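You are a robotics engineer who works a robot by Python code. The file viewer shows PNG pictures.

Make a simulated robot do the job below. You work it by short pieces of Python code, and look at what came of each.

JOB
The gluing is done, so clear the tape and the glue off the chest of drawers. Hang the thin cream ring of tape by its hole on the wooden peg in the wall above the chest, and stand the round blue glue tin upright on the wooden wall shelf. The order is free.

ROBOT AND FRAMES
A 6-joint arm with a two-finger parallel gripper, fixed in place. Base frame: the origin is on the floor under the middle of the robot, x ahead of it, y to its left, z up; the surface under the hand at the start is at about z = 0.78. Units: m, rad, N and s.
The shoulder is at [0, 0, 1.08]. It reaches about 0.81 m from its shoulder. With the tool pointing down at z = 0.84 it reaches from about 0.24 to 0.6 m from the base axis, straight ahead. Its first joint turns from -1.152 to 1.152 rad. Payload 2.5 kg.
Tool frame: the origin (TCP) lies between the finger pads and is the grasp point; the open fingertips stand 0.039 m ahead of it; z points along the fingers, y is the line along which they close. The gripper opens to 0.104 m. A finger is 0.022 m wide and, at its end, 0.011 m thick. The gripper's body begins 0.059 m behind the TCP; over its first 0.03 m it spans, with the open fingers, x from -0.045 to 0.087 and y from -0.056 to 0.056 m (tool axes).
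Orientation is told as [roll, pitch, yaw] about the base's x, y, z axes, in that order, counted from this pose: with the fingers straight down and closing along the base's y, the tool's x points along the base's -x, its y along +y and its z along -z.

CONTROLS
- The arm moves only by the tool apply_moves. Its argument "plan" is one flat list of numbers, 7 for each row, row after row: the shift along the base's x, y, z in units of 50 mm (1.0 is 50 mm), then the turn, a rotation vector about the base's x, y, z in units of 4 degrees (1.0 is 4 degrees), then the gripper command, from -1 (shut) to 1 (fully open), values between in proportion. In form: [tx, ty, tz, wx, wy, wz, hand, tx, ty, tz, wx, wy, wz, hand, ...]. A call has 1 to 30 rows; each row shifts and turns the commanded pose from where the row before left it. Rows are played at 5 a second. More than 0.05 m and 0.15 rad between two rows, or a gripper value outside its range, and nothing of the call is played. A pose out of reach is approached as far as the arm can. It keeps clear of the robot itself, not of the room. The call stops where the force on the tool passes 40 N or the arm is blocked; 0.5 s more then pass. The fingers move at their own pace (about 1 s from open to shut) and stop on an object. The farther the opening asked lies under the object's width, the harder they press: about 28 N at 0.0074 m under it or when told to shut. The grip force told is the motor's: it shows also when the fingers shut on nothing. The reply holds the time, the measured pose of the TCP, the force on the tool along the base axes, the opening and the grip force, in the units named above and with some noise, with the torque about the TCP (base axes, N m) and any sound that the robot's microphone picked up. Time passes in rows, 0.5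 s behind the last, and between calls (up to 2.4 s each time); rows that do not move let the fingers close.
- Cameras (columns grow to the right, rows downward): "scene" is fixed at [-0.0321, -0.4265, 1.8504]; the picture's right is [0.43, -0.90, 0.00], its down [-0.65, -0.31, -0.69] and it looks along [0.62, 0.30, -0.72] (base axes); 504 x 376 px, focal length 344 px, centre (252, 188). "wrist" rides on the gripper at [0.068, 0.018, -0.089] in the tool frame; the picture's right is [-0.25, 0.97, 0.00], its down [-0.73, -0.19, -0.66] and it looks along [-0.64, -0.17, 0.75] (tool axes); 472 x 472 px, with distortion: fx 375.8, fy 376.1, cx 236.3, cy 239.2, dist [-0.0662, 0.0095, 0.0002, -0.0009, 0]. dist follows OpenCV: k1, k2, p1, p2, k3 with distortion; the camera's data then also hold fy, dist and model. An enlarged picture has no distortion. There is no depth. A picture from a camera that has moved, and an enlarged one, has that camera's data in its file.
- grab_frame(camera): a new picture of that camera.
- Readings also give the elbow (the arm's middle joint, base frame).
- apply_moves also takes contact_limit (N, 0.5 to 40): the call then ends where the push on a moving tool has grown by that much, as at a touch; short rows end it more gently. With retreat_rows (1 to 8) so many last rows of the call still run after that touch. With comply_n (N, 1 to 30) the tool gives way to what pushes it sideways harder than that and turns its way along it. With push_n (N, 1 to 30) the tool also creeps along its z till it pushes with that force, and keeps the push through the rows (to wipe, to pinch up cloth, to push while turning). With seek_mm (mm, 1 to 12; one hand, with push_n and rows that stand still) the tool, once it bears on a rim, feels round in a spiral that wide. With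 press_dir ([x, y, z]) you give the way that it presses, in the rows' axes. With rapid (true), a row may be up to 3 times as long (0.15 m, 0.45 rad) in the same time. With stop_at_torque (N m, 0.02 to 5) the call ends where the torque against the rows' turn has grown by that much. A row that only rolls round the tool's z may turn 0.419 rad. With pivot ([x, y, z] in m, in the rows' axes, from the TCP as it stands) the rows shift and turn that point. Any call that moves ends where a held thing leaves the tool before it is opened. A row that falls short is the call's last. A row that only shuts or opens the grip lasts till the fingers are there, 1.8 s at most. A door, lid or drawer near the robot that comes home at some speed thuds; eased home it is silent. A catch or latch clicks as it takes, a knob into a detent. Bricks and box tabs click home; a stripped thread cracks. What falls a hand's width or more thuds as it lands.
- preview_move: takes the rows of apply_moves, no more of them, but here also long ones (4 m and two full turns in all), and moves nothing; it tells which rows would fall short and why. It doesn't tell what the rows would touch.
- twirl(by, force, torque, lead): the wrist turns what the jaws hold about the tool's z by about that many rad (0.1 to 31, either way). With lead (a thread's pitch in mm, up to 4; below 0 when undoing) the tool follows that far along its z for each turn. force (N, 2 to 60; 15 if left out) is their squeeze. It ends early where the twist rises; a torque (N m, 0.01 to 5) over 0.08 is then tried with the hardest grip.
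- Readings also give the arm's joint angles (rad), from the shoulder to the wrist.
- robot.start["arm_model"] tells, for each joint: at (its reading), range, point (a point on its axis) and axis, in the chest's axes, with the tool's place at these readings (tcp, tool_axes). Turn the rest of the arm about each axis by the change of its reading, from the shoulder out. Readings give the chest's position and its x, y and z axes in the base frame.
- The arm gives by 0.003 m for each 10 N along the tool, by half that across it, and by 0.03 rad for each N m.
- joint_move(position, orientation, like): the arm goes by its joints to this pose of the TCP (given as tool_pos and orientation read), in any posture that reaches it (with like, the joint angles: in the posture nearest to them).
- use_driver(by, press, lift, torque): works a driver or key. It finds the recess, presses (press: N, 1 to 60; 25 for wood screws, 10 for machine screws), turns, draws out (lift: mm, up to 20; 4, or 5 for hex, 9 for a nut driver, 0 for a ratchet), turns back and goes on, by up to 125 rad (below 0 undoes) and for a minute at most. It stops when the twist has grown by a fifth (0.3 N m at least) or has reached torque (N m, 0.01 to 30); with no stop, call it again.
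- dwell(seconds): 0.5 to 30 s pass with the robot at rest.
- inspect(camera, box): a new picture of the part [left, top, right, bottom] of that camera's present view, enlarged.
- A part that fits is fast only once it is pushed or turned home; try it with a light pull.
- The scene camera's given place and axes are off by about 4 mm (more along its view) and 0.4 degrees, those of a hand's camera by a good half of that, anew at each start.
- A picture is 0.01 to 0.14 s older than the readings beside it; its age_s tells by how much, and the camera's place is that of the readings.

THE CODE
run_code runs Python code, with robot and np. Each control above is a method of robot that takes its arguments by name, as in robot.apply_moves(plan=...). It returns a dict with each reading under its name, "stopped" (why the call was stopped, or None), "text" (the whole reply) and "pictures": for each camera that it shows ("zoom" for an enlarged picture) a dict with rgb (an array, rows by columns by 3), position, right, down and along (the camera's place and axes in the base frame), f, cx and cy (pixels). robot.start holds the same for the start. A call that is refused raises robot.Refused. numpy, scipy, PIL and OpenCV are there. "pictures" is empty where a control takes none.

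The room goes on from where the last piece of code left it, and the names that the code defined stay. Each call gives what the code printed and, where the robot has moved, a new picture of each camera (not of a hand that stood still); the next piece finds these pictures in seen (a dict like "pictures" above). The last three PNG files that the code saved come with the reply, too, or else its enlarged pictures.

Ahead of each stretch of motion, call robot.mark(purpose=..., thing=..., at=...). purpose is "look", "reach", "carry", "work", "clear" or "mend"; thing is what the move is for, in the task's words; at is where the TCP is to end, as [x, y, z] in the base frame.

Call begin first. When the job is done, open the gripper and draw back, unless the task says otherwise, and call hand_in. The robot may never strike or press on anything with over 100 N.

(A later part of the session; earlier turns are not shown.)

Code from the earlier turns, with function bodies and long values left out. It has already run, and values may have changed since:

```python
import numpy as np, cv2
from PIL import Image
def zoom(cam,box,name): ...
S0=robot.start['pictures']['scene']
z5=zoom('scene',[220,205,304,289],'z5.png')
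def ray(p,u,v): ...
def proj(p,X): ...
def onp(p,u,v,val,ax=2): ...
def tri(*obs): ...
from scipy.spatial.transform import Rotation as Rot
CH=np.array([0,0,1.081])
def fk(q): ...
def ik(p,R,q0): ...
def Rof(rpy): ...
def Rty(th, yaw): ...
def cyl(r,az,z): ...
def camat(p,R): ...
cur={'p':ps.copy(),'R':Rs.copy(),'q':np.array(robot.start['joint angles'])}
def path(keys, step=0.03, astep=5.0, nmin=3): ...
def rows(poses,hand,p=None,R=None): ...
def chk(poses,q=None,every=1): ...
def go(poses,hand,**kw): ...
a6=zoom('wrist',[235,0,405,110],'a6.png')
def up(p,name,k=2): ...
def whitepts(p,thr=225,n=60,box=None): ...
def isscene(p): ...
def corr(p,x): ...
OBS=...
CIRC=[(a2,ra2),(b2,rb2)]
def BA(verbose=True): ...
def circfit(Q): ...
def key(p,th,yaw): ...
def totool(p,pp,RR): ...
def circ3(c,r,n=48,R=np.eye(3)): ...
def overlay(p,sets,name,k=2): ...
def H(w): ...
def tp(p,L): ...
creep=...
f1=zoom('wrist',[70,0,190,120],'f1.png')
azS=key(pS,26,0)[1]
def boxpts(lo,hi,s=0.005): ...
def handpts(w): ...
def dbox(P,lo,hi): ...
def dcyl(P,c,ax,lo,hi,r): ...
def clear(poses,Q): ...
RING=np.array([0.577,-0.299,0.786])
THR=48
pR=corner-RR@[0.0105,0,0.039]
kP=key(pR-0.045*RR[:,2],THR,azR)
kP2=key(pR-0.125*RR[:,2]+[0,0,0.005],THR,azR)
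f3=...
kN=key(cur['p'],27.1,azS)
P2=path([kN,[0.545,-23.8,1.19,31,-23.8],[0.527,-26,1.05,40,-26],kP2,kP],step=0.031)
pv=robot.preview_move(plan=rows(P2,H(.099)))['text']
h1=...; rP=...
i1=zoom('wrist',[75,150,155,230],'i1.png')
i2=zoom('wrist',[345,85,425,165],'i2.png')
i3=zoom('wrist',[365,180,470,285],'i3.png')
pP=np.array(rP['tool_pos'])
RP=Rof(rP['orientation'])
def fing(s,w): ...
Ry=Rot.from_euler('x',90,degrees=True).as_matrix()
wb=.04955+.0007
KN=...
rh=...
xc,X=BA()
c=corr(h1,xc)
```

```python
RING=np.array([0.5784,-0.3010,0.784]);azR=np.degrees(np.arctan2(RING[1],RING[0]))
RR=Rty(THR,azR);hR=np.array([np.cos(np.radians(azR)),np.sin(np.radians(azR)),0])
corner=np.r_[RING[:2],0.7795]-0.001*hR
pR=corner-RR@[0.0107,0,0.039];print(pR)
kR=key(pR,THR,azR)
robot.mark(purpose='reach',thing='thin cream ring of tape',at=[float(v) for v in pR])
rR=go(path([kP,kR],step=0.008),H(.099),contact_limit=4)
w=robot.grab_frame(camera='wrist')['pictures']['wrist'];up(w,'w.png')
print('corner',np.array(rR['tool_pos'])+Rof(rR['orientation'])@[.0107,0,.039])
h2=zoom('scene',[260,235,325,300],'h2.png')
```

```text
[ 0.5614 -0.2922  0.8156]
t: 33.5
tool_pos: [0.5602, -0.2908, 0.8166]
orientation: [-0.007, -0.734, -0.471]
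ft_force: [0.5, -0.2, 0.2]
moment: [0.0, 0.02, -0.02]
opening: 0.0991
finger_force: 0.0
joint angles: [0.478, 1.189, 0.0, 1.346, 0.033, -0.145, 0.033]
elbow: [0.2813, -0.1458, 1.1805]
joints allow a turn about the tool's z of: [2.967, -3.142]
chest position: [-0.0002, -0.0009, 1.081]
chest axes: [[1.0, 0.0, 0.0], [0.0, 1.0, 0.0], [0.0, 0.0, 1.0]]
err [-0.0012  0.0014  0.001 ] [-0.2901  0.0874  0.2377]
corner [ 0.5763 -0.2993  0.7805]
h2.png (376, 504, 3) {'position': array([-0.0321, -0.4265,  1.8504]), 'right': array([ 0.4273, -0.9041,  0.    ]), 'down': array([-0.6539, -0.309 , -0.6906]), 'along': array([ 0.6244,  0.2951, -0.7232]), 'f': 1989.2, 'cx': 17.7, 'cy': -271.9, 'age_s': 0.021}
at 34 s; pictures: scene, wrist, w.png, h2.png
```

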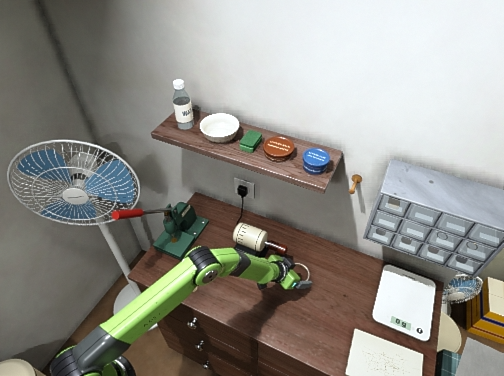

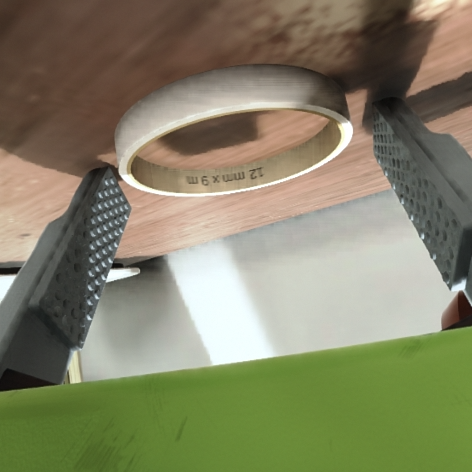

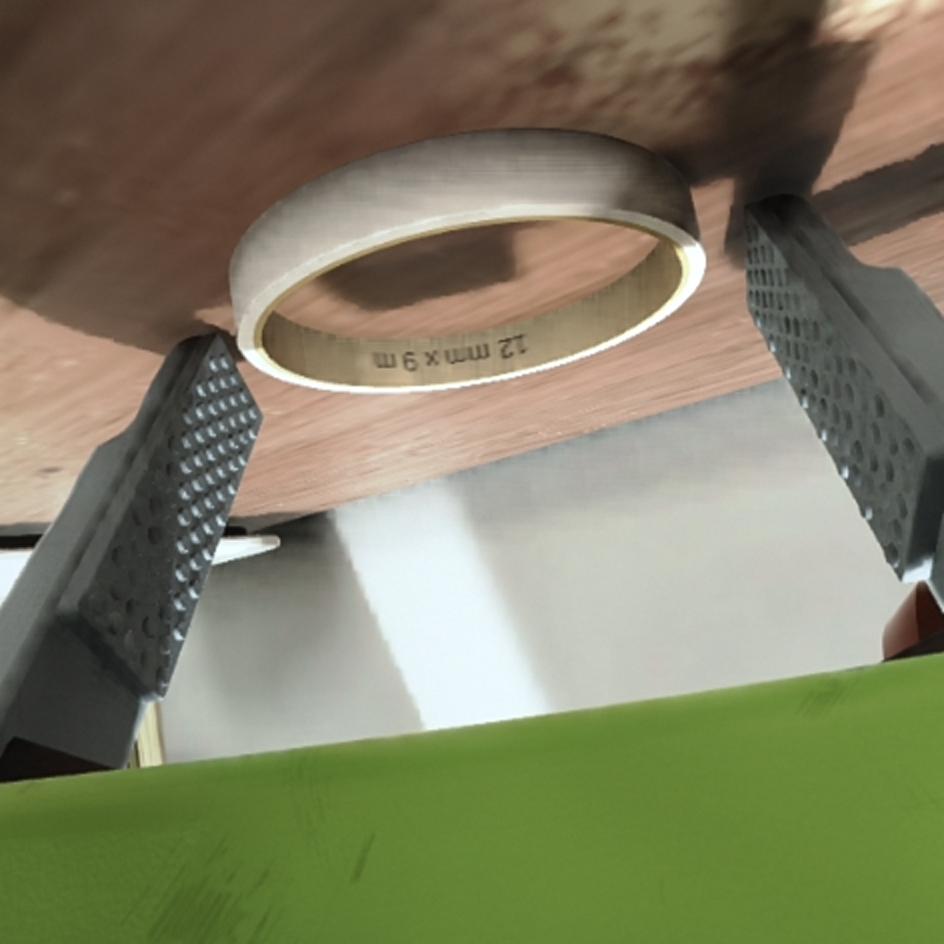

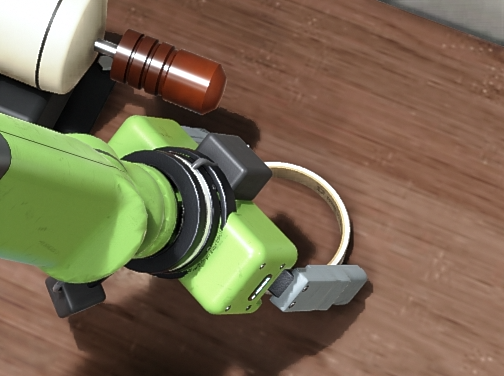

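```python
pG=pR+[0.001,-0.0008,-0.0004]
robot.mark(purpose='reach',thing='thin cream ring of tape',at=[float(v) for v in pG])
rG=go([(pG,RR)]*3,H(.076))
if 0.079<rG['opening']<0.088 and rG['finger_force']>10:
    WG=robot.grab_frame(camera='wrist')['pictures']['wrist'];up(WG,'wg.png',1)
    robot.mark(purpose='carry',thing='thin cream ring of tape',at=[0.688,-0.377,1.095])
    kL=key(pG-0.02*hR+[0,0,0.025],THR,azR)
    rL=go(path([key(pG,THR,azR),key(pG-0.003*hR+[0,0,0.007],THR,azR),kL],step=0.011),H(.076))
    WL=robot.grab_frame(camera='wrist')['pictures']['wrist'];print(creep(WG,WL,(170,168,290,195)))
    j1=zoom('wrist',[105,20,365,260],'j1.png');up(j1,'j1.png')
```

```text
t: 34.6
tool_pos: [0.562, -0.2925, 0.8177]
orientation: [-0.004, -0.735, -0.476]
ft_force: [0.1, 0.8, 0.7]
mean force: [-0.08, 0.06, 0.2]
moment: [0.01, -0.01, 0.01]
opening: 0.0837
finger_force: 27.0
joint angles: [0.478, 1.189, 0.0, 1.339, 0.063, -0.138, 0.005]
elbow: [0.282, -0.1448, 1.1771]
joints allow a turn about the tool's z of: [2.967, -3.142]
chest position: [-0.0002, -0.0009, 1.081]
chest axes: [[1.0, 0.0, 0.0], [0.0, 1.0, 0.0], [0.0, 0.0, 1.0]]
err [-0.0004  0.0005  0.0025] [-0.2028 -0.0215  0.0662]
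t: 35.8
tool_pos: [0.5453, -0.2835, 0.8433]
orientation: [-0.004, -0.735, -0.476]
ft_force: [0.0, -0.9, -0.3]
moment: [-0.02, -0.04, 0.03]
opening: 0.0837
finger_force: 27.3
joint angles: [0.478, 1.086, 0.0, 1.48, 0.061, -0.183, 0.03]
elbow: [0.2691, -0.1393, 1.2094]
joints allow a turn about the tool's z of: [2.967, -3.142]
chest position: [-0.0002, -0.0009, 1.081]
chest axes: [[1.0, 0.0, 0.0], [0.0, 1.0, 0.0], [0.0, 0.0, 1.0]]
err [0.0006 0.0002 0.0031] [-0.2028 -0.0215  0.0662]
(0.7963101863861084, 0, 0)
j1.png (472, 472, 3) {'position': array([ 0.4559, -0.217 ,  0.8641]), 'right': array([0.6128, 0.7724, 0.167 ]), 'down': array([ 0.0028, -0.2134,  0.977 ]), 'along': array([ 0.7903, -0.5982, -0.1329]), 'f': 661.4, 'cx': 237.9, 'cy': 416.3, 'age_s': 0.023}
at 36 s; pictures: scene, wrist, wg.png, j1.png
```

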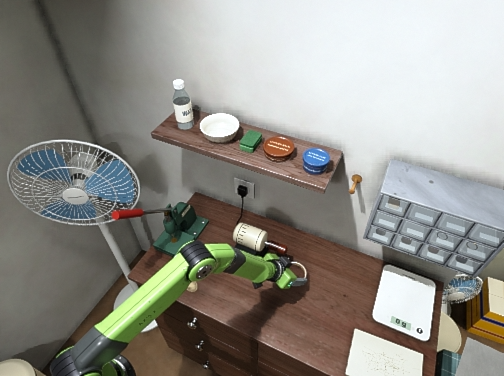

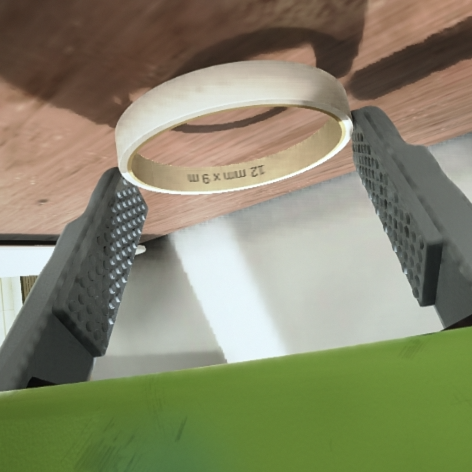

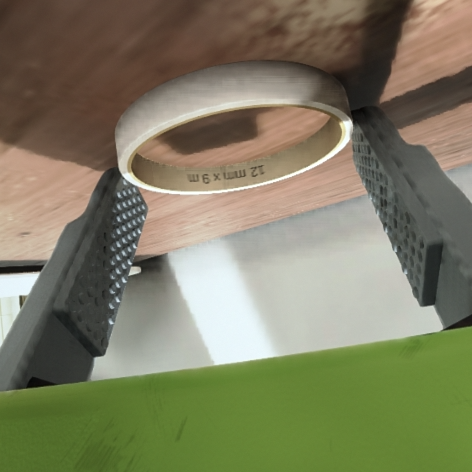

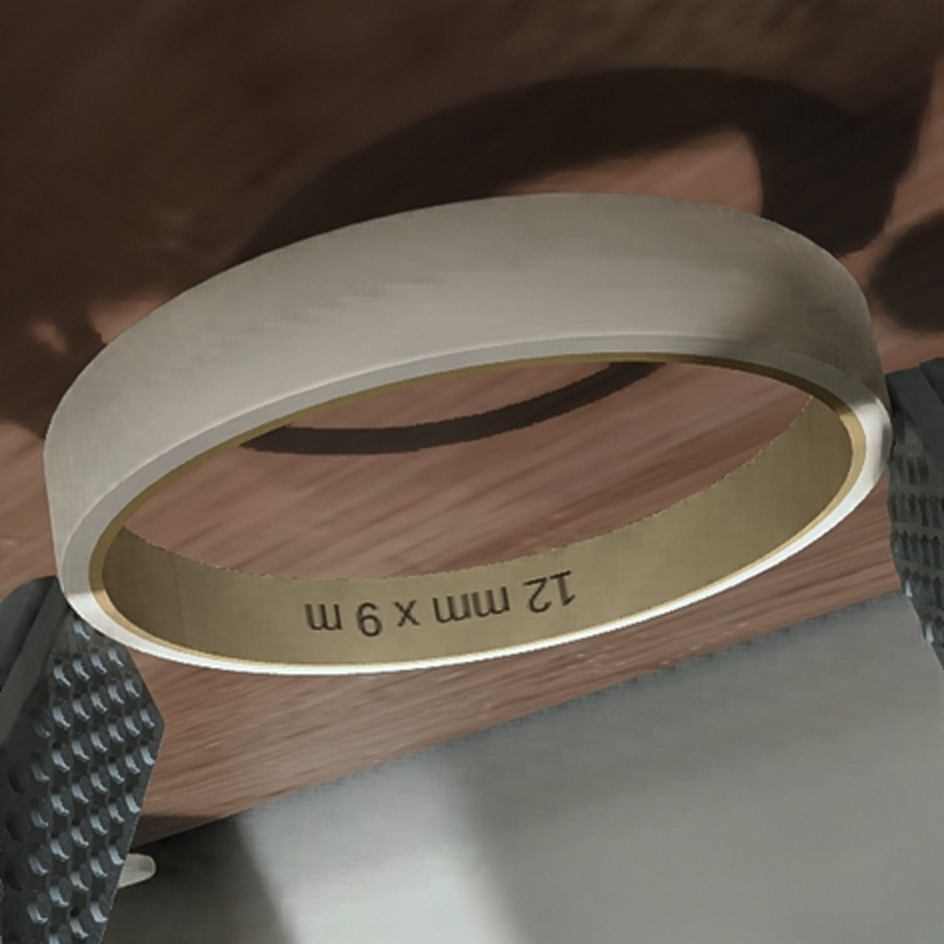

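```python
pg=np.array(rG['tool_pos']);Rg=Rof(rG['orientation'])
rc=Rg.T@(RING-pg);rc[1]=0;print('ring centre in tool',rc,'normal',Rg.T@[0,0,1])
ringT=np.vstack([rc+circ3([0,0,dz],r,n=120)@Rg for dz in(-.006,0,.006) for r in(.038,.0422)])
ringIn=np.vstack([rc+circ3([0,0,dz],.038,n=360)@Rg for dz in(-.006,.006)])
PEG=np.array([-0.3908,1.1196])
def clear(poses,Q):
    out={}
    for i,(p,R) in enumerate(poses):
        P=p+Q@R.T
        d={'shelf':dbox(P,[.597,-.330,1.187],[.77,.22,1.21]),'cab':dbox(P,[.615,-.8,1.03],[.77,-.461,1.226]),'wall':.769-P[:,0].max(),'chest':dbox(P,[.319,-.77,0],[.77,.21,.78]),
         'burn':dcyl(P,[.602,.865],1,-.251,-.17,.018),'motor':dbox(P,[.54,-.172,.78],[.66,-.04,.915]),
         'peg':min(dcyl(P,PEG,0,.706,.77,.005),dcyl(P,PEG,0,.706,.714,.008))}
        for k,v in d.items():
            if k not in out or v<out[k][0]: out[k]=(round(float(v),4),i)
    return out
THH,YH=-16,-21.5
RH=Rty(THH,YH)
I=ringIn@RH.T;e1_,e2_=I[:360],I[360:]
t1_=e1_[e1_[:,2].argmax()];t2_=e2_[e2_[:,2].argmax()];print('inner tops',t1_,t2_,'centre',RH@rc)
top=t1_ if t1_[2]<t2_[2] else t2_
pH=np.array([0.743,PEG[0]-0.002,PEG[1]+0.005])-top;print('pH',pH,'ring centre',pH+RH@rc,'wrist',np.linalg.norm(pH-0.2085*RH[:,2]-CH))
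pPre=pH+[-0.058,0.005,0.022]
kPre=key(pPre,THH,YH);print(kPre)
P3=path([kL,[0.583,-28.6,0.90,40,-28.6],[0.615,-29.8,0.99,17,-27.5],[0.685,-30.3,1.075,-8,-23],kPre],step=0.028,astep=4.6)
print(len(P3));chk(P3);print(clear(P3,handpts(.084)));print(clear(P3,ringT))
P4=path([kPre,key(pH+[-0.012,0.001,0.018],THH,YH),key(pH+[0,0,0.006],THH,YH)],step=0.012)
print(clear(P4,handpts(.084)));print(clear(P4,ringT));print(clear([(pH,RH)],handpts(.097)))
print(robot.preview_move(plan=rows(P3+P4+[(pH,RH)],H(.076)))['text'])
```

```text
ring centre in tool [0.0089 0.     0.0374] normal [-0.6706 -0.003  -0.7418]
inner tops [ 0.0564 -0.0219  0.0332] [ 0.0464 -0.018   0.0385] centre [ 0.0357 -0.0141  0.0018]
pH [ 0.6866 -0.3709  1.0914] ring centre [ 0.7223 -0.385   1.0931] wrist 0.5837947603021764
[np.float64(0.7273391857318106), np.float64(-30.203611807108434), np.float64(1.1133661088288318), -16, -21.5]
19
0 [ 0.539  -0.2826  0.848 ] [ 0.48  1.07  0.    1.52  0.06 -0.23  0.05] 0.0
1 [ 0.5282 -0.2804  0.8633] [ 0.49  1.01  0.    1.61  0.08 -0.3   0.07] 0.0
2 [ 0.5159 -0.2784  0.885 ] [ 0.49  0.94  0.    1.72  0.11 -0.4   0.1 ] 0.0
3 [ 0.5116 -0.2797  0.9044] [ 0.5   0.9   0.    1.77  0.12 -0.48  0.12] 0.0
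4 [ 0.5123 -0.2832  0.922 ] [ 0.51  0.87  0.    1.8   0.13 -0.56  0.15] 0.0
5 [ 0.5151 -0.2877  0.9384] [ 0.52  0.86  0.    1.82  0.13 -0.65  0.18] 0.0
6 [ 0.5196 -0.2928  0.954 ] [ 0.52  0.85  0.    1.83  0.14 -0.73  0.21] 0.0
7 [ 0.5251 -0.2982  0.969 ] [ 0.53  0.85  0.    1.82  0.15 -0.81  0.24] 0.0
8 [ 0.5311 -0.3035  0.9836] [ 0.54  0.85  0.    1.81  0.16 -0.89  0.27] 0.0
9 [ 0.5372 -0.3085  0.9981] [ 0.54  0.86  0.    1.8   0.17 -0.96  0.3 ] 0.0
10 [ 0.5442 -0.314   1.0118] [ 0.55  0.87  0.    1.77  0.17 -1.03  0.33] 0.0
11 [ 0.5524 -0.32    1.0248] [ 0.56  0.89  0.    1.73  0.17 -1.1   0.36] 0.0
12 [ 0.5616 -0.3266  1.0378] [ 0.57  0.91  0.    1.68  0.16 -1.15  0.39] 0.0
13 [ 0.5718 -0.3335  1.051 ] [ 0.58  0.94  0.    1.61  0.15 -1.19  0.43] 0.0
14 [ 0.5831 -0.3406  1.0649] [ 0.58  0.97  0.    1.54  0.14 -1.22  0.45] 0.0
15 [ 0.5955 -0.348   1.0798] [ 0.58  1.    0.    1.45  0.13 -1.23  0.48] 0.0
16 [ 0.611  -0.3566  1.0962] [ 0.59  1.04  0.    1.33  0.11 -1.21  0.5 ] 0.0
17 [ 0.6226 -0.3628  1.1076] [ 0.58  1.07  0.    1.23  0.09 -1.19  0.51] 0.0
18 [ 0.6286 -0.3659  1.1134] [ 0.58  1.09  0.    1.18  0.08 -1.17  0.51] 0.0
{'shelf': (0.0523, 18), 'cab': (0.0281, 18), 'wall': (0.0822, 18), 'chest': (0.032, 0), 'burn': (0.0086, 1), 'motor': (0.0414, 0), 'peg': (0.0481, 18)}
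{'shelf': (0.049, 18), 'cab': (0.0392, 18), 'wall': (0.0765, 18), 'chest': (0.028, 0), 'burn': (0.0202, 2), 'motor': (0.0744, 2), 'peg': (0.0273, 18)}
{'shelf': (0.0505, 2), 'cab': (0.0231, 6), 'wall': (0.0242, 6), 'chest': (0.1877, 6), 'burn': (0.1133, 6), 'motor': (0.1128, 6), 'peg': (0.0233, 6)}
{'shelf': (0.0493, 0), 'cab': (0.0342, 6), 'wall': (0.0185, 6), 'chest': (0.2786, 6), 'burn': (0.2313, 0), 'motor': (0.2457, 6), 'peg': (0.0059, 6)}
{'shelf': (0.0707, 0), 'cab': (0.0171, 0), 'wall': (0.0218, 0), 'chest': (0.1817, 0), 'burn': (0.1083, 0), 'motor': (0.1092, 0), 'peg': (0.0306, 0)}
every row is in reach
at 36 s; pictures: scene, wrist
```

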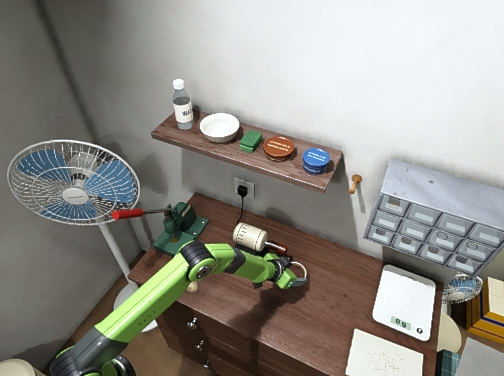

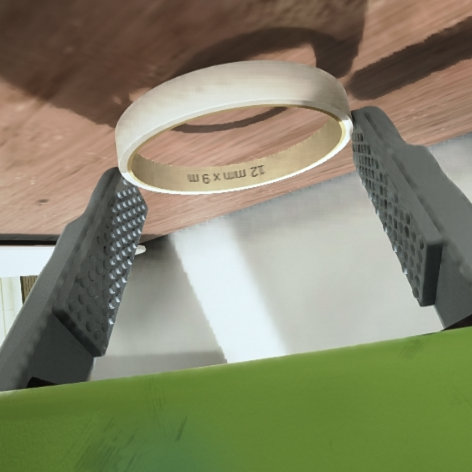

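```python
THH,YH=-20,-20
RH=Rty(THH,YH)
I=ringIn@RH.T;top=I[:360][I[:360,2].argmax()]
pH=np.array([0.743,PEG[0]-0.001,PEG[1]+0.005])-top;print('pH',pH,'ring centre',pH+RH@rc,'wrist',np.linalg.norm(pH-0.2085*RH[:,2]-CH))
pPre=pH+[-0.056,0.002,0.022];kPre=key(pPre,THH,YH)
P3=path([kL,[0.585,-29.6,0.888,39,-29.4],[0.618,-30.2,0.985,15,-27.5],[0.688,-30.4,1.072,-11,-22],kPre],step=0.026,astep=4.2)
ca,cb=clear(P3,handpts(.084)),clear(P3,ringT);print(len(P3),ca,cb)
chk(P3,every=4)
pv=robot.preview_move(plan=rows(P3+[(pH,RH)],H(.076)))['text'];print(pv)
robot.mark(purpose='carry',thing='thin cream ring of tape',at=[float(v) for v in pH])
if 'every row' in pv and min(v[0] for v in list(ca.values())+list(cb.values()))>0.009:
    rH=go(P3,H(.076))
    WL=robot.grab_frame(camera='wrist')['pictures']['wrist'];print(creep(WG,WL,(170,168,290,195)))
    k1=zoom('scene',[305,145,385,225],'k1.png')
    pp=np.array(rH['tool_pos']);Rr=Rof(rH['orientation'])
    overlay(corr(k1,xc),[(pp+ringT@Rr.T)[600::4],[X['pegtip'],X['pegbase']]],'k1.png')
    overlay(corr(WL,xc),[(pp+ringT@Rr.T)[600::4],[X['pegtip'],X['pegbase']]],'ov.png')
```

```text
pH [ 0.6884 -0.3722  1.0872] ring centre [ 0.7242 -0.3853  1.0917] wrist 0.5930140499864383
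21 {'shelf': (0.0541, 20), 'cab': (0.0243, 20), 'wall': (0.0795, 20), 'chest': (0.0306, 0), 'burn': (0.0124, 0), 'motor': (0.0432, 0), 'peg': (0.0443, 20)} {'shelf': (0.0509, 20), 'cab': (0.0358, 20), 'wall': (0.0749, 20), 'chest': (0.0264, 0), 'burn': (0.0287, 1), 'motor': (0.0791, 0), 'peg': (0.0255, 20)}
0 [ 0.5384 -0.2845  0.8466] [ 0.49  1.07  0.    1.52  0.06 -0.24  0.06] 0.0
4 [ 0.5095 -0.2919  0.9099] [ 0.52  0.91  0.    1.8   0.14 -0.63  0.17] 0.0
8 [ 0.5273 -0.3063  0.9688] [ 0.54  0.88  0.    1.81  0.17 -0.92  0.28] 0.0
12 [ 0.5522 -0.3228  1.0191] [ 0.57  0.92  0.    1.72  0.17 -1.16  0.38] 0.0
16 [ 0.5886 -0.3453  1.0663] [ 0.59  1.02  0.    1.48  0.14 -1.3   0.5 ] 0.0
20 [ 0.6324 -0.3702  1.1092] [ 0.59  1.16  0.    1.09  0.08 -1.24  0.56] 0.0
every row is in reach
t: 40.7
tool_pos: [0.6323, -0.369, 1.1117]
orientation: [-3.137, -1.219, 2.786]
ft_force: [0.8, -0.1, 0.2]
moment: [0.02, -0.04, -0.01]
opening: 0.0837
finger_force: 27.2
joint angles: [0.592, 1.157, 0.0, 1.091, 0.08, -1.241, 0.559]
elbow: [0.2598, -0.1738, 1.1865]
joints allow a turn about the tool's z of: [2.443, -3.491]
chest position: [-0.0002, -0.0009, 1.081]
chest axes: [[1.0, 0.0, 0.0], [0.0, 1.0, 0.0], [0.0, 0.0, 1.0]]
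err [-0.0001  0.0012  0.0025] [-0.1388 -0.1157 -0.1268]
(0.7070674300193787, 0, 1)
k1.png (376, 504, 3) {'position': array([-0.0321, -0.4265,  1.8504]), 'right': array([ 0.4273, -0.9041,  0.    ]), 'down': array([-0.6539, -0.309 , -0.6906]), 'along': array([ 0.6244,  0.2951, -0.7232]), 'f': 1616.2, 'cx': -185.1, 'cy': 202.1, 'age_s': 0.023}
at 41 s; pictures: scene, wrist, k1.png, ov.png
```

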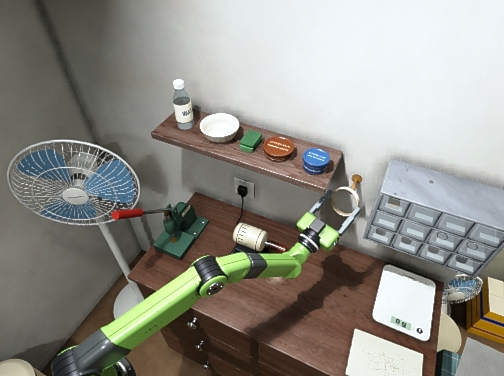

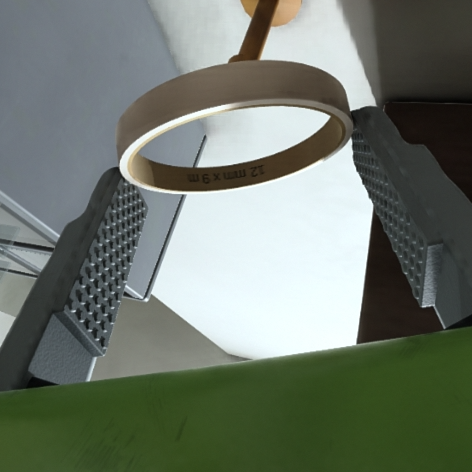

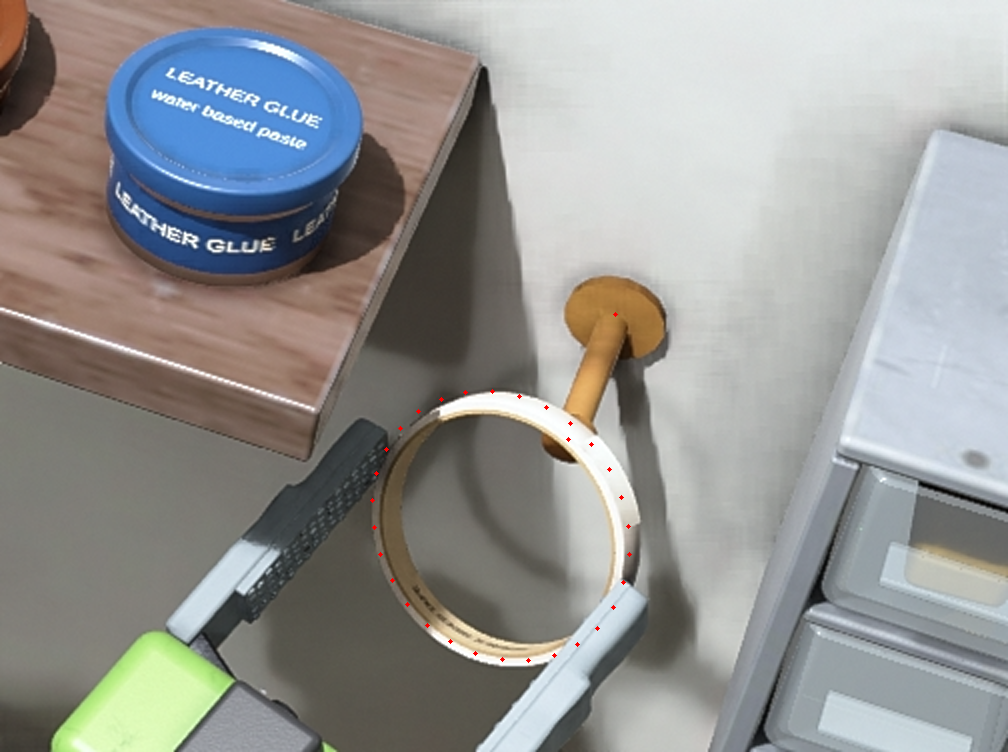

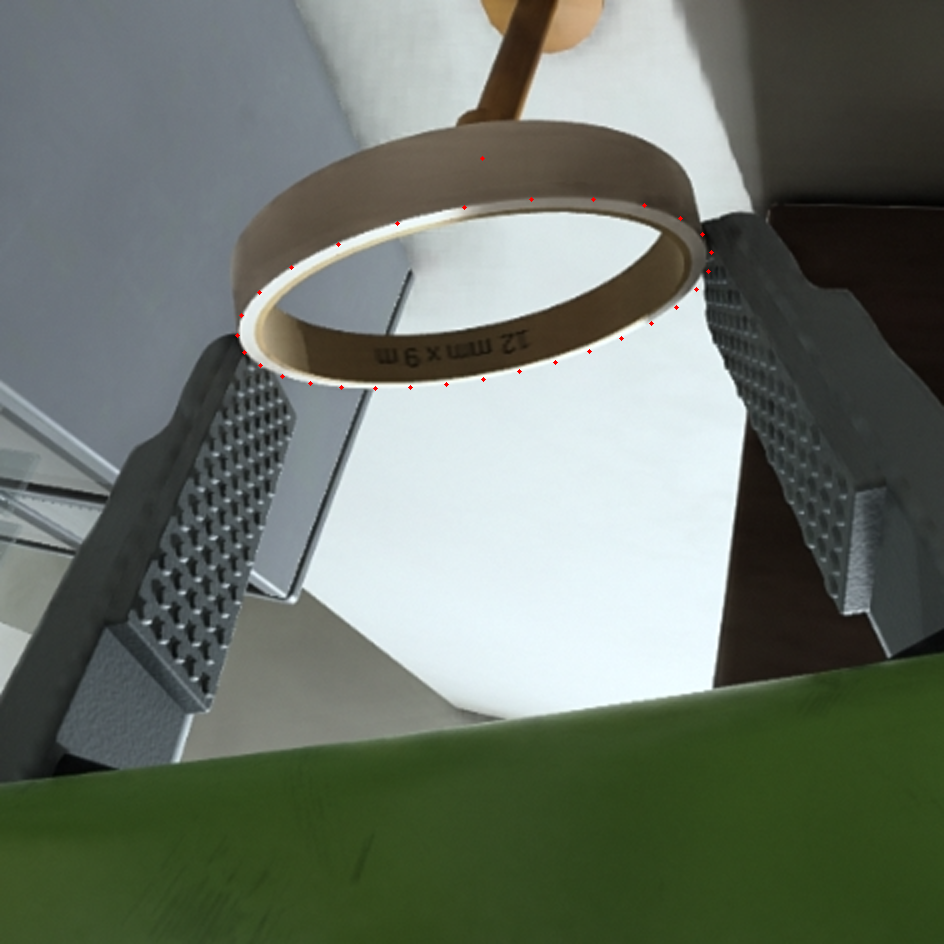

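```python
robot.mark(purpose='carry',thing='thin cream ring of tape',at=[float(v) for v in pH])
pH2=pH+[0,-0.0005,-0.0015]
P4=path([kPre,key(pH+[-0.014,0.0,0.016],THH,YH),key(pH+[-0.002,0,0.006],THH,YH),key(pH2,THH,YH)],step=0.007)
print(len(P4),clear(P4[:-4],ringT))
rH=go(P4,H(.076),contact_limit=3)
pp=np.array(rH['tool_pos']);Rr=Rof(rH['orientation'])
print('gap',clear([(pp,Rr)],ringIn))
WL=robot.grab_frame(camera='wrist')['pictures']['wrist'];print(creep(WG,WL,(170,168,290,195)))
k1=zoom('scene',[320,155,385,220],'k1.png');up(k1,'k1.png')
k2=zoom('wrist',[170,90,310,230],'k2.png')
```

```text
12 {'shelf': (0.0511, 0), 'cab': (0.0338, 7), 'wall': (0.0296, 7), 'chest': (0.2849, 7), 'burn': (0.2318, 0), 'motor': (0.2481, 0), 'peg': (0.0145, 7)}
t: 44.1
tool_pos: [0.6891, -0.3732, 1.0877]
orientation: [-3.137, -1.219, 2.787]
ft_force: [-0.2, 0.3, -1.0]
moment: [0.0, 0.0, -0.01]
opening: 0.0837
finger_force: 27.4
joint angles: [0.545, 1.435, 0.0, 0.539, -0.023, -0.909, 0.494]
elbow: [0.283, -0.1697, 1.0989]
joints allow a turn about the tool's z of: [2.443, -3.491]
chest position: [-0.0002, -0.0009, 1.081]
chest axes: [[1.0, 0.0, 0.0], [0.0, 1.0, 0.0], [0.0, 0.0, 1.0]]
err [ 0.0007 -0.0005  0.002 ] [-0.1387 -0.1157 -0.0695]
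gap {'shelf': (0.0741, 0), 'cab': (0.0368, 0), 'wall': (0.0202, 0), 'chest': (0.2747, 0), 'burn': (0.2375, 0), 'motor': (0.2471, 0), 'peg': (0.0006, 0)}
(0.5976926684379578, 1, 0)
k1.png (376, 504, 3) {'position': array([-0.0321, -0.4265,  1.8504]), 'right': array([ 0.4273, -0.9041,  0.    ]), 'down': array([-0.6539, -0.309 , -0.6906]), 'along': array([ 0.6244,  0.2951, -0.7232]), 'f': 1989.2, 'cx': -329.4, 'cy': 190.9, 'age_s': 0.034}
k2.png (472, 472, 3) {'position': array([ 0.6386, -0.3351,  0.9952]), 'right': array([0.2495, 0.9391, 0.2363]), 'down': array([-0.8807,  0.1187,  0.4585]), 'along': array([ 0.4025, -0.3224,  0.8567]), 'f': 1249.5, 'cx': 223.1, 'cy': 502.4, 'age_s': 0.023}
at 44 s; pictures: scene, wrist, k1.png, k2.png
```

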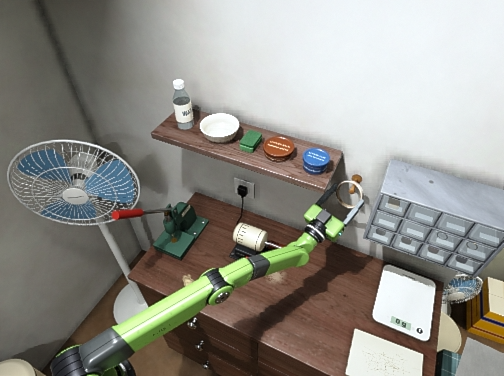

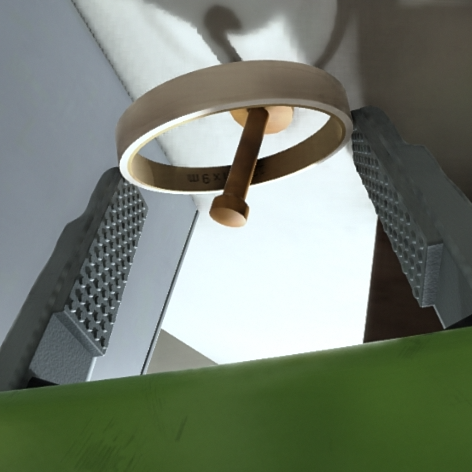

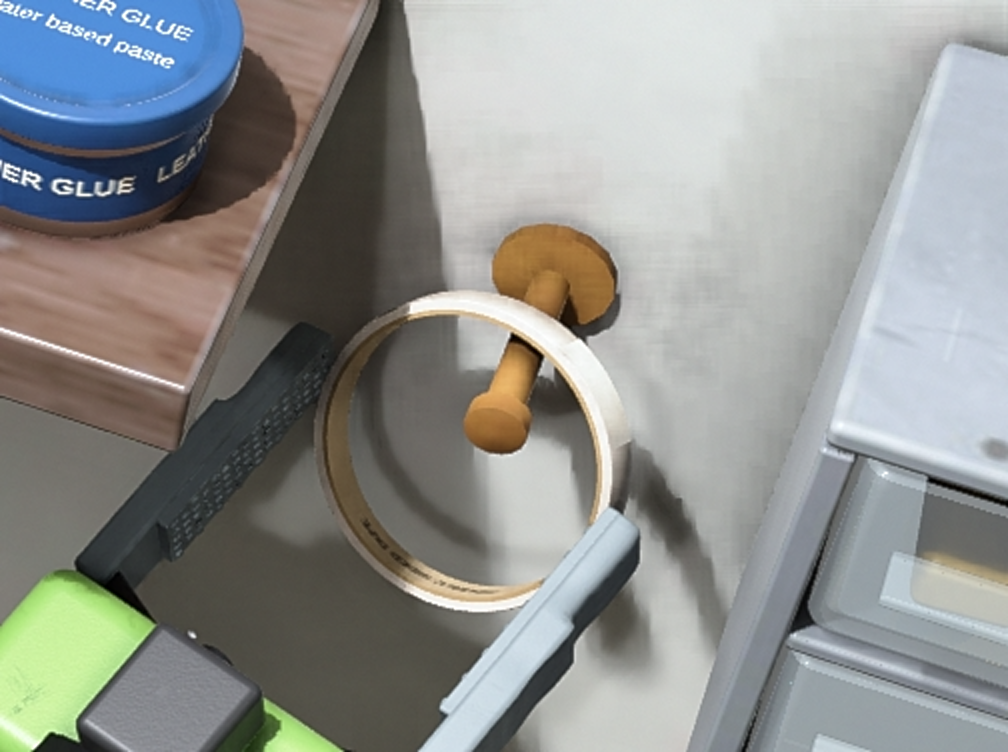

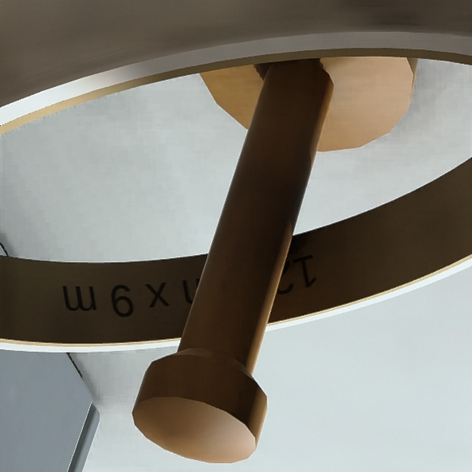

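```python
hH=np.array([np.cos(np.radians(YH)),np.sin(np.radians(YH)),0])
pEnd=cur['p']-0.16*hH+[0,0.015,-0.005]
robot.mark(purpose='clear',thing='thin cream ring of tape',at=[float(v) for v in pEnd])
r=go([(cur['p'],cur['R'])],H(.101))
P5=path([key(cur['p'],THH,YH),key(cur['p']-0.06*hH+[0,0,-0.003],THH,YH),key(pEnd,-10,-23)],step=0.026)
print(clear(P5,handpts(.104)))
if r['opening']>0.095:
    r=go(P5,[H(.101)]*3+[1]*(len(P5)-3))
k1=zoom('scene',[295,140,390,225],'k1.png');up(k1,'k1.png')
```

```text
t: 44.9
tool_pos: [0.6891, -0.3732, 1.0877]
orientation: [-3.137, -1.219, 2.787]
ft_force: [0.2, 0.8, -0.1]
mean force: [0.06, -0.25, 0.03]
moment: [0.03, 0.01, 0.01]
opening: 0.1004
finger_force: 0.1
joint angles: [0.545, 1.435, 0.0, 0.539, -0.023, -0.909, 0.494]
elbow: [0.283, -0.1697, 1.0989]
joints allow a turn about the tool's z of: [2.443, -3.491]
chest position: [-0.0002, -0.0009, 1.081]
chest axes: [[1.0, 0.0, 0.0], [0.0, 1.0, 0.0], [0.0, 0.0, 1.0]]
err [ 0.0007 -0.0005  0.002 ] [-0.1387 -0.1157 -0.0695]
{'shelf': (0.0782, 0), 'cab': (0.0151, 0), 'wall': (0.029, 0), 'chest': (0.1687, 3), 'burn': (0.0848, 3), 'motor': (0.0932, 5), 'peg': (0.0354, 0)}
t: 46.9
tool_pos: [0.5384, -0.3014, 1.0833]
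orientation: [-3.108, -1.398, 2.704]
ft_force: [-0.7, 0.1, -0.3]
moment: [0.01, -0.03, -0.02]
opening: 0.1037
finger_force: 0.1
joint angles: [0.564, 0.857, 0.0, 1.819, 0.281, -1.525, 0.515]
elbow: [0.2291, -0.1435, 1.2744]
joints allow a turn about the tool's z of: [2.443, -3.491]
chest position: [-0.0002, -0.0009, 1.081]
chest axes: [[1.0, 0.0, 0.0], [0.0, 1.0, 0.0], [0.0, 0.0, 1.0]]
err [0.0004 0.0016 0.0026] [-0.2632  0.2263 -0.1764]
k1.png (376, 504, 3) {'position': array([-0.0321, -0.4265,  1.8504]), 'right': array([ 0.4273, -0.9041,  0.    ]), 'down': array([-0.6539, -0.309 , -0.6906]), 'along': array([ 0.6244,  0.2951, -0.7232]), 'f': 1521.1, 'cx': -148.3, 'cy': 212.3, 'age_s': 0.014}
at 47 s; pictures: scene, wrist, k1.png
```

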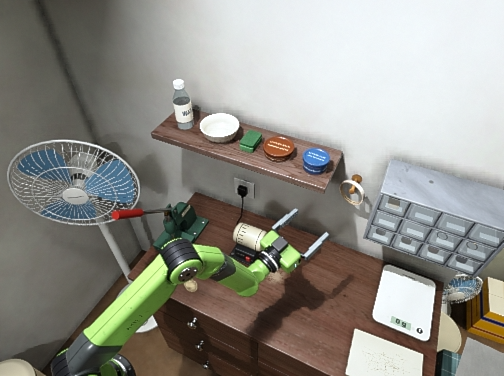

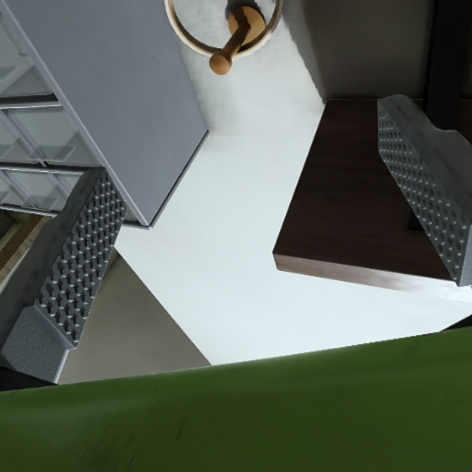

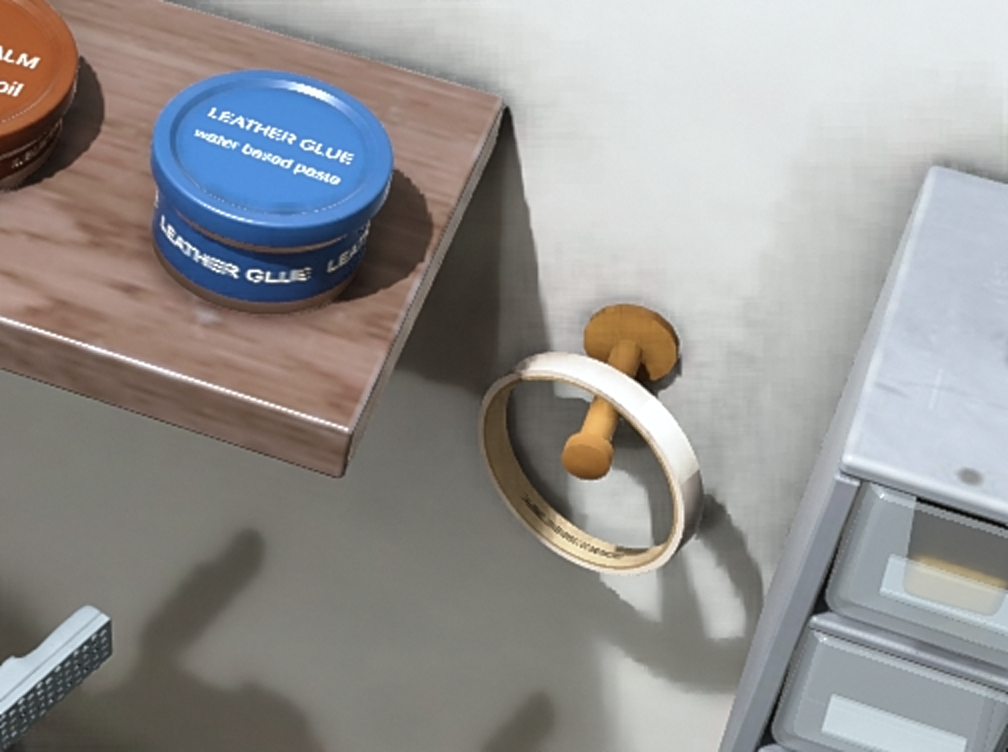

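```python
ka=zoom('scene',[295,140,390,225],'ka.png')
print(robot.dwell(seconds=1.0)['text'][:200])
kb=zoom('scene',[295,140,390,225],'ka.png')
print(creep(k1,ka,(235,170,355,290)),creep(ka,kb,(235,170,355,290)),creep(ka,kb,(70,30,200,160)))
zoom('scene',[220,205,304,289],'z5b.png')
S1=robot.grab_frame(camera='scene')['pictures']['scene']
Image.fromarray(np.vstack([S0['rgb'],S1['rgb']])).resize((1008,1504),Image.LANCZOS).save('cmp.png')
```

```text
ka.png (376, 504, 3) {'position': array([-0.0321, -0.4265,  1.8504]), 'right': array([ 0.4273, -0.9041,  0.    ]), 'down': array([-0.6539, -0.309 , -0.6906]), 'along': array([ 0.6244,  0.2951, -0.7232]), 'f': 1521.1, 'cx': -148.3, 'cy': 212.3, 'age_s': 0.014}
t: 47.9
tool_pos: [0.5384, -0.3016, 1.0834]
orientation: [-3.11, -1.396, 2.706]
ft_force: [0.8, -0.6, 0.1]
mean force: [-0.09, 0.0, -0.04]
moment: [-0.02, 0.02, 0.01]
opening: 0.1037
finger_force: 0.1
ka.png (376, 504, 3) {'position': array([-0.0321, -0.4265,  1.8504]), 'right': array([ 0.4273, -0.9041,  0.    ]), 'down': array([-0.6539, -0.309 , -0.6906]), 'along': array([ 0.6244,  0.2951, -0.7232]), 'f': 1521.1, 'cx': -148.3, 'cy': 212.3, 'age_s': 0.015}
(0.9998299479484558, 0, 0) (0.9998331665992737, 0, 0) (0.9996986985206604, 0, 0)
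z5b.png (376, 504, 3) {'position': array([-0.0321, -0.4265,  1.8504]), 'right': array([ 0.4273, -0.9041,  0.    ]), 'down': array([-0.6539, -0.309 , -0.6906]), 'along': array([ 0.6244,  0.2951, -0.7232]), 'f': 1539.2, 'cx': 207.2, 'cy': -76.1, 'age_s': 0.015}
at 48 s; pictures: scene, wrist, ka.png, z5b.png, cmp.png
```

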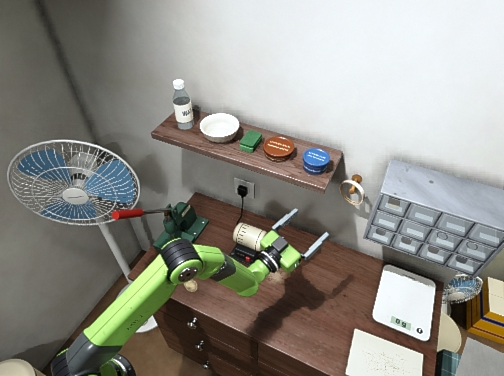

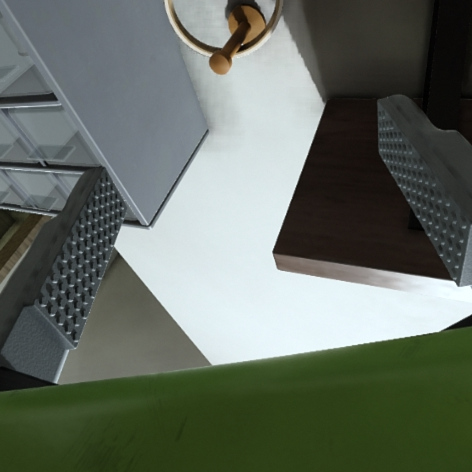

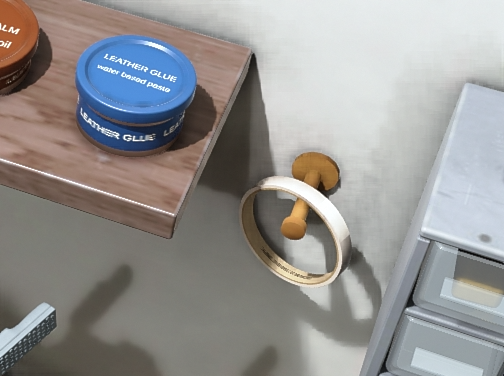

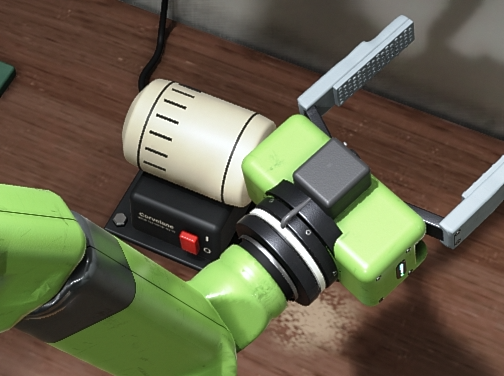

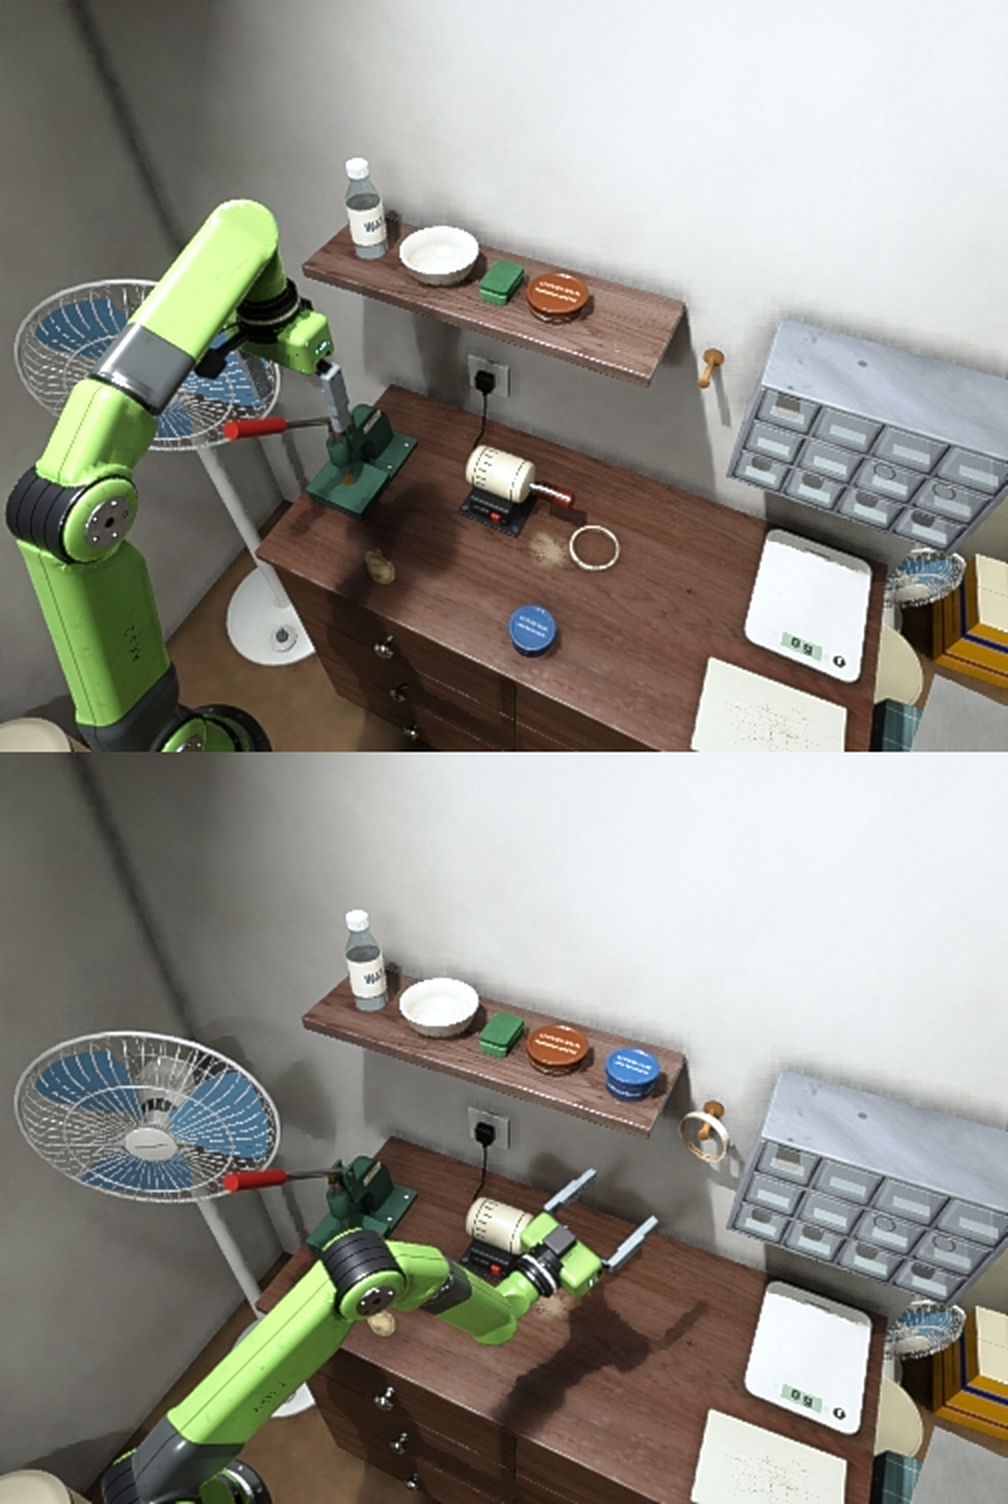

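Request:
hand_in()

```text
Handed in.
```

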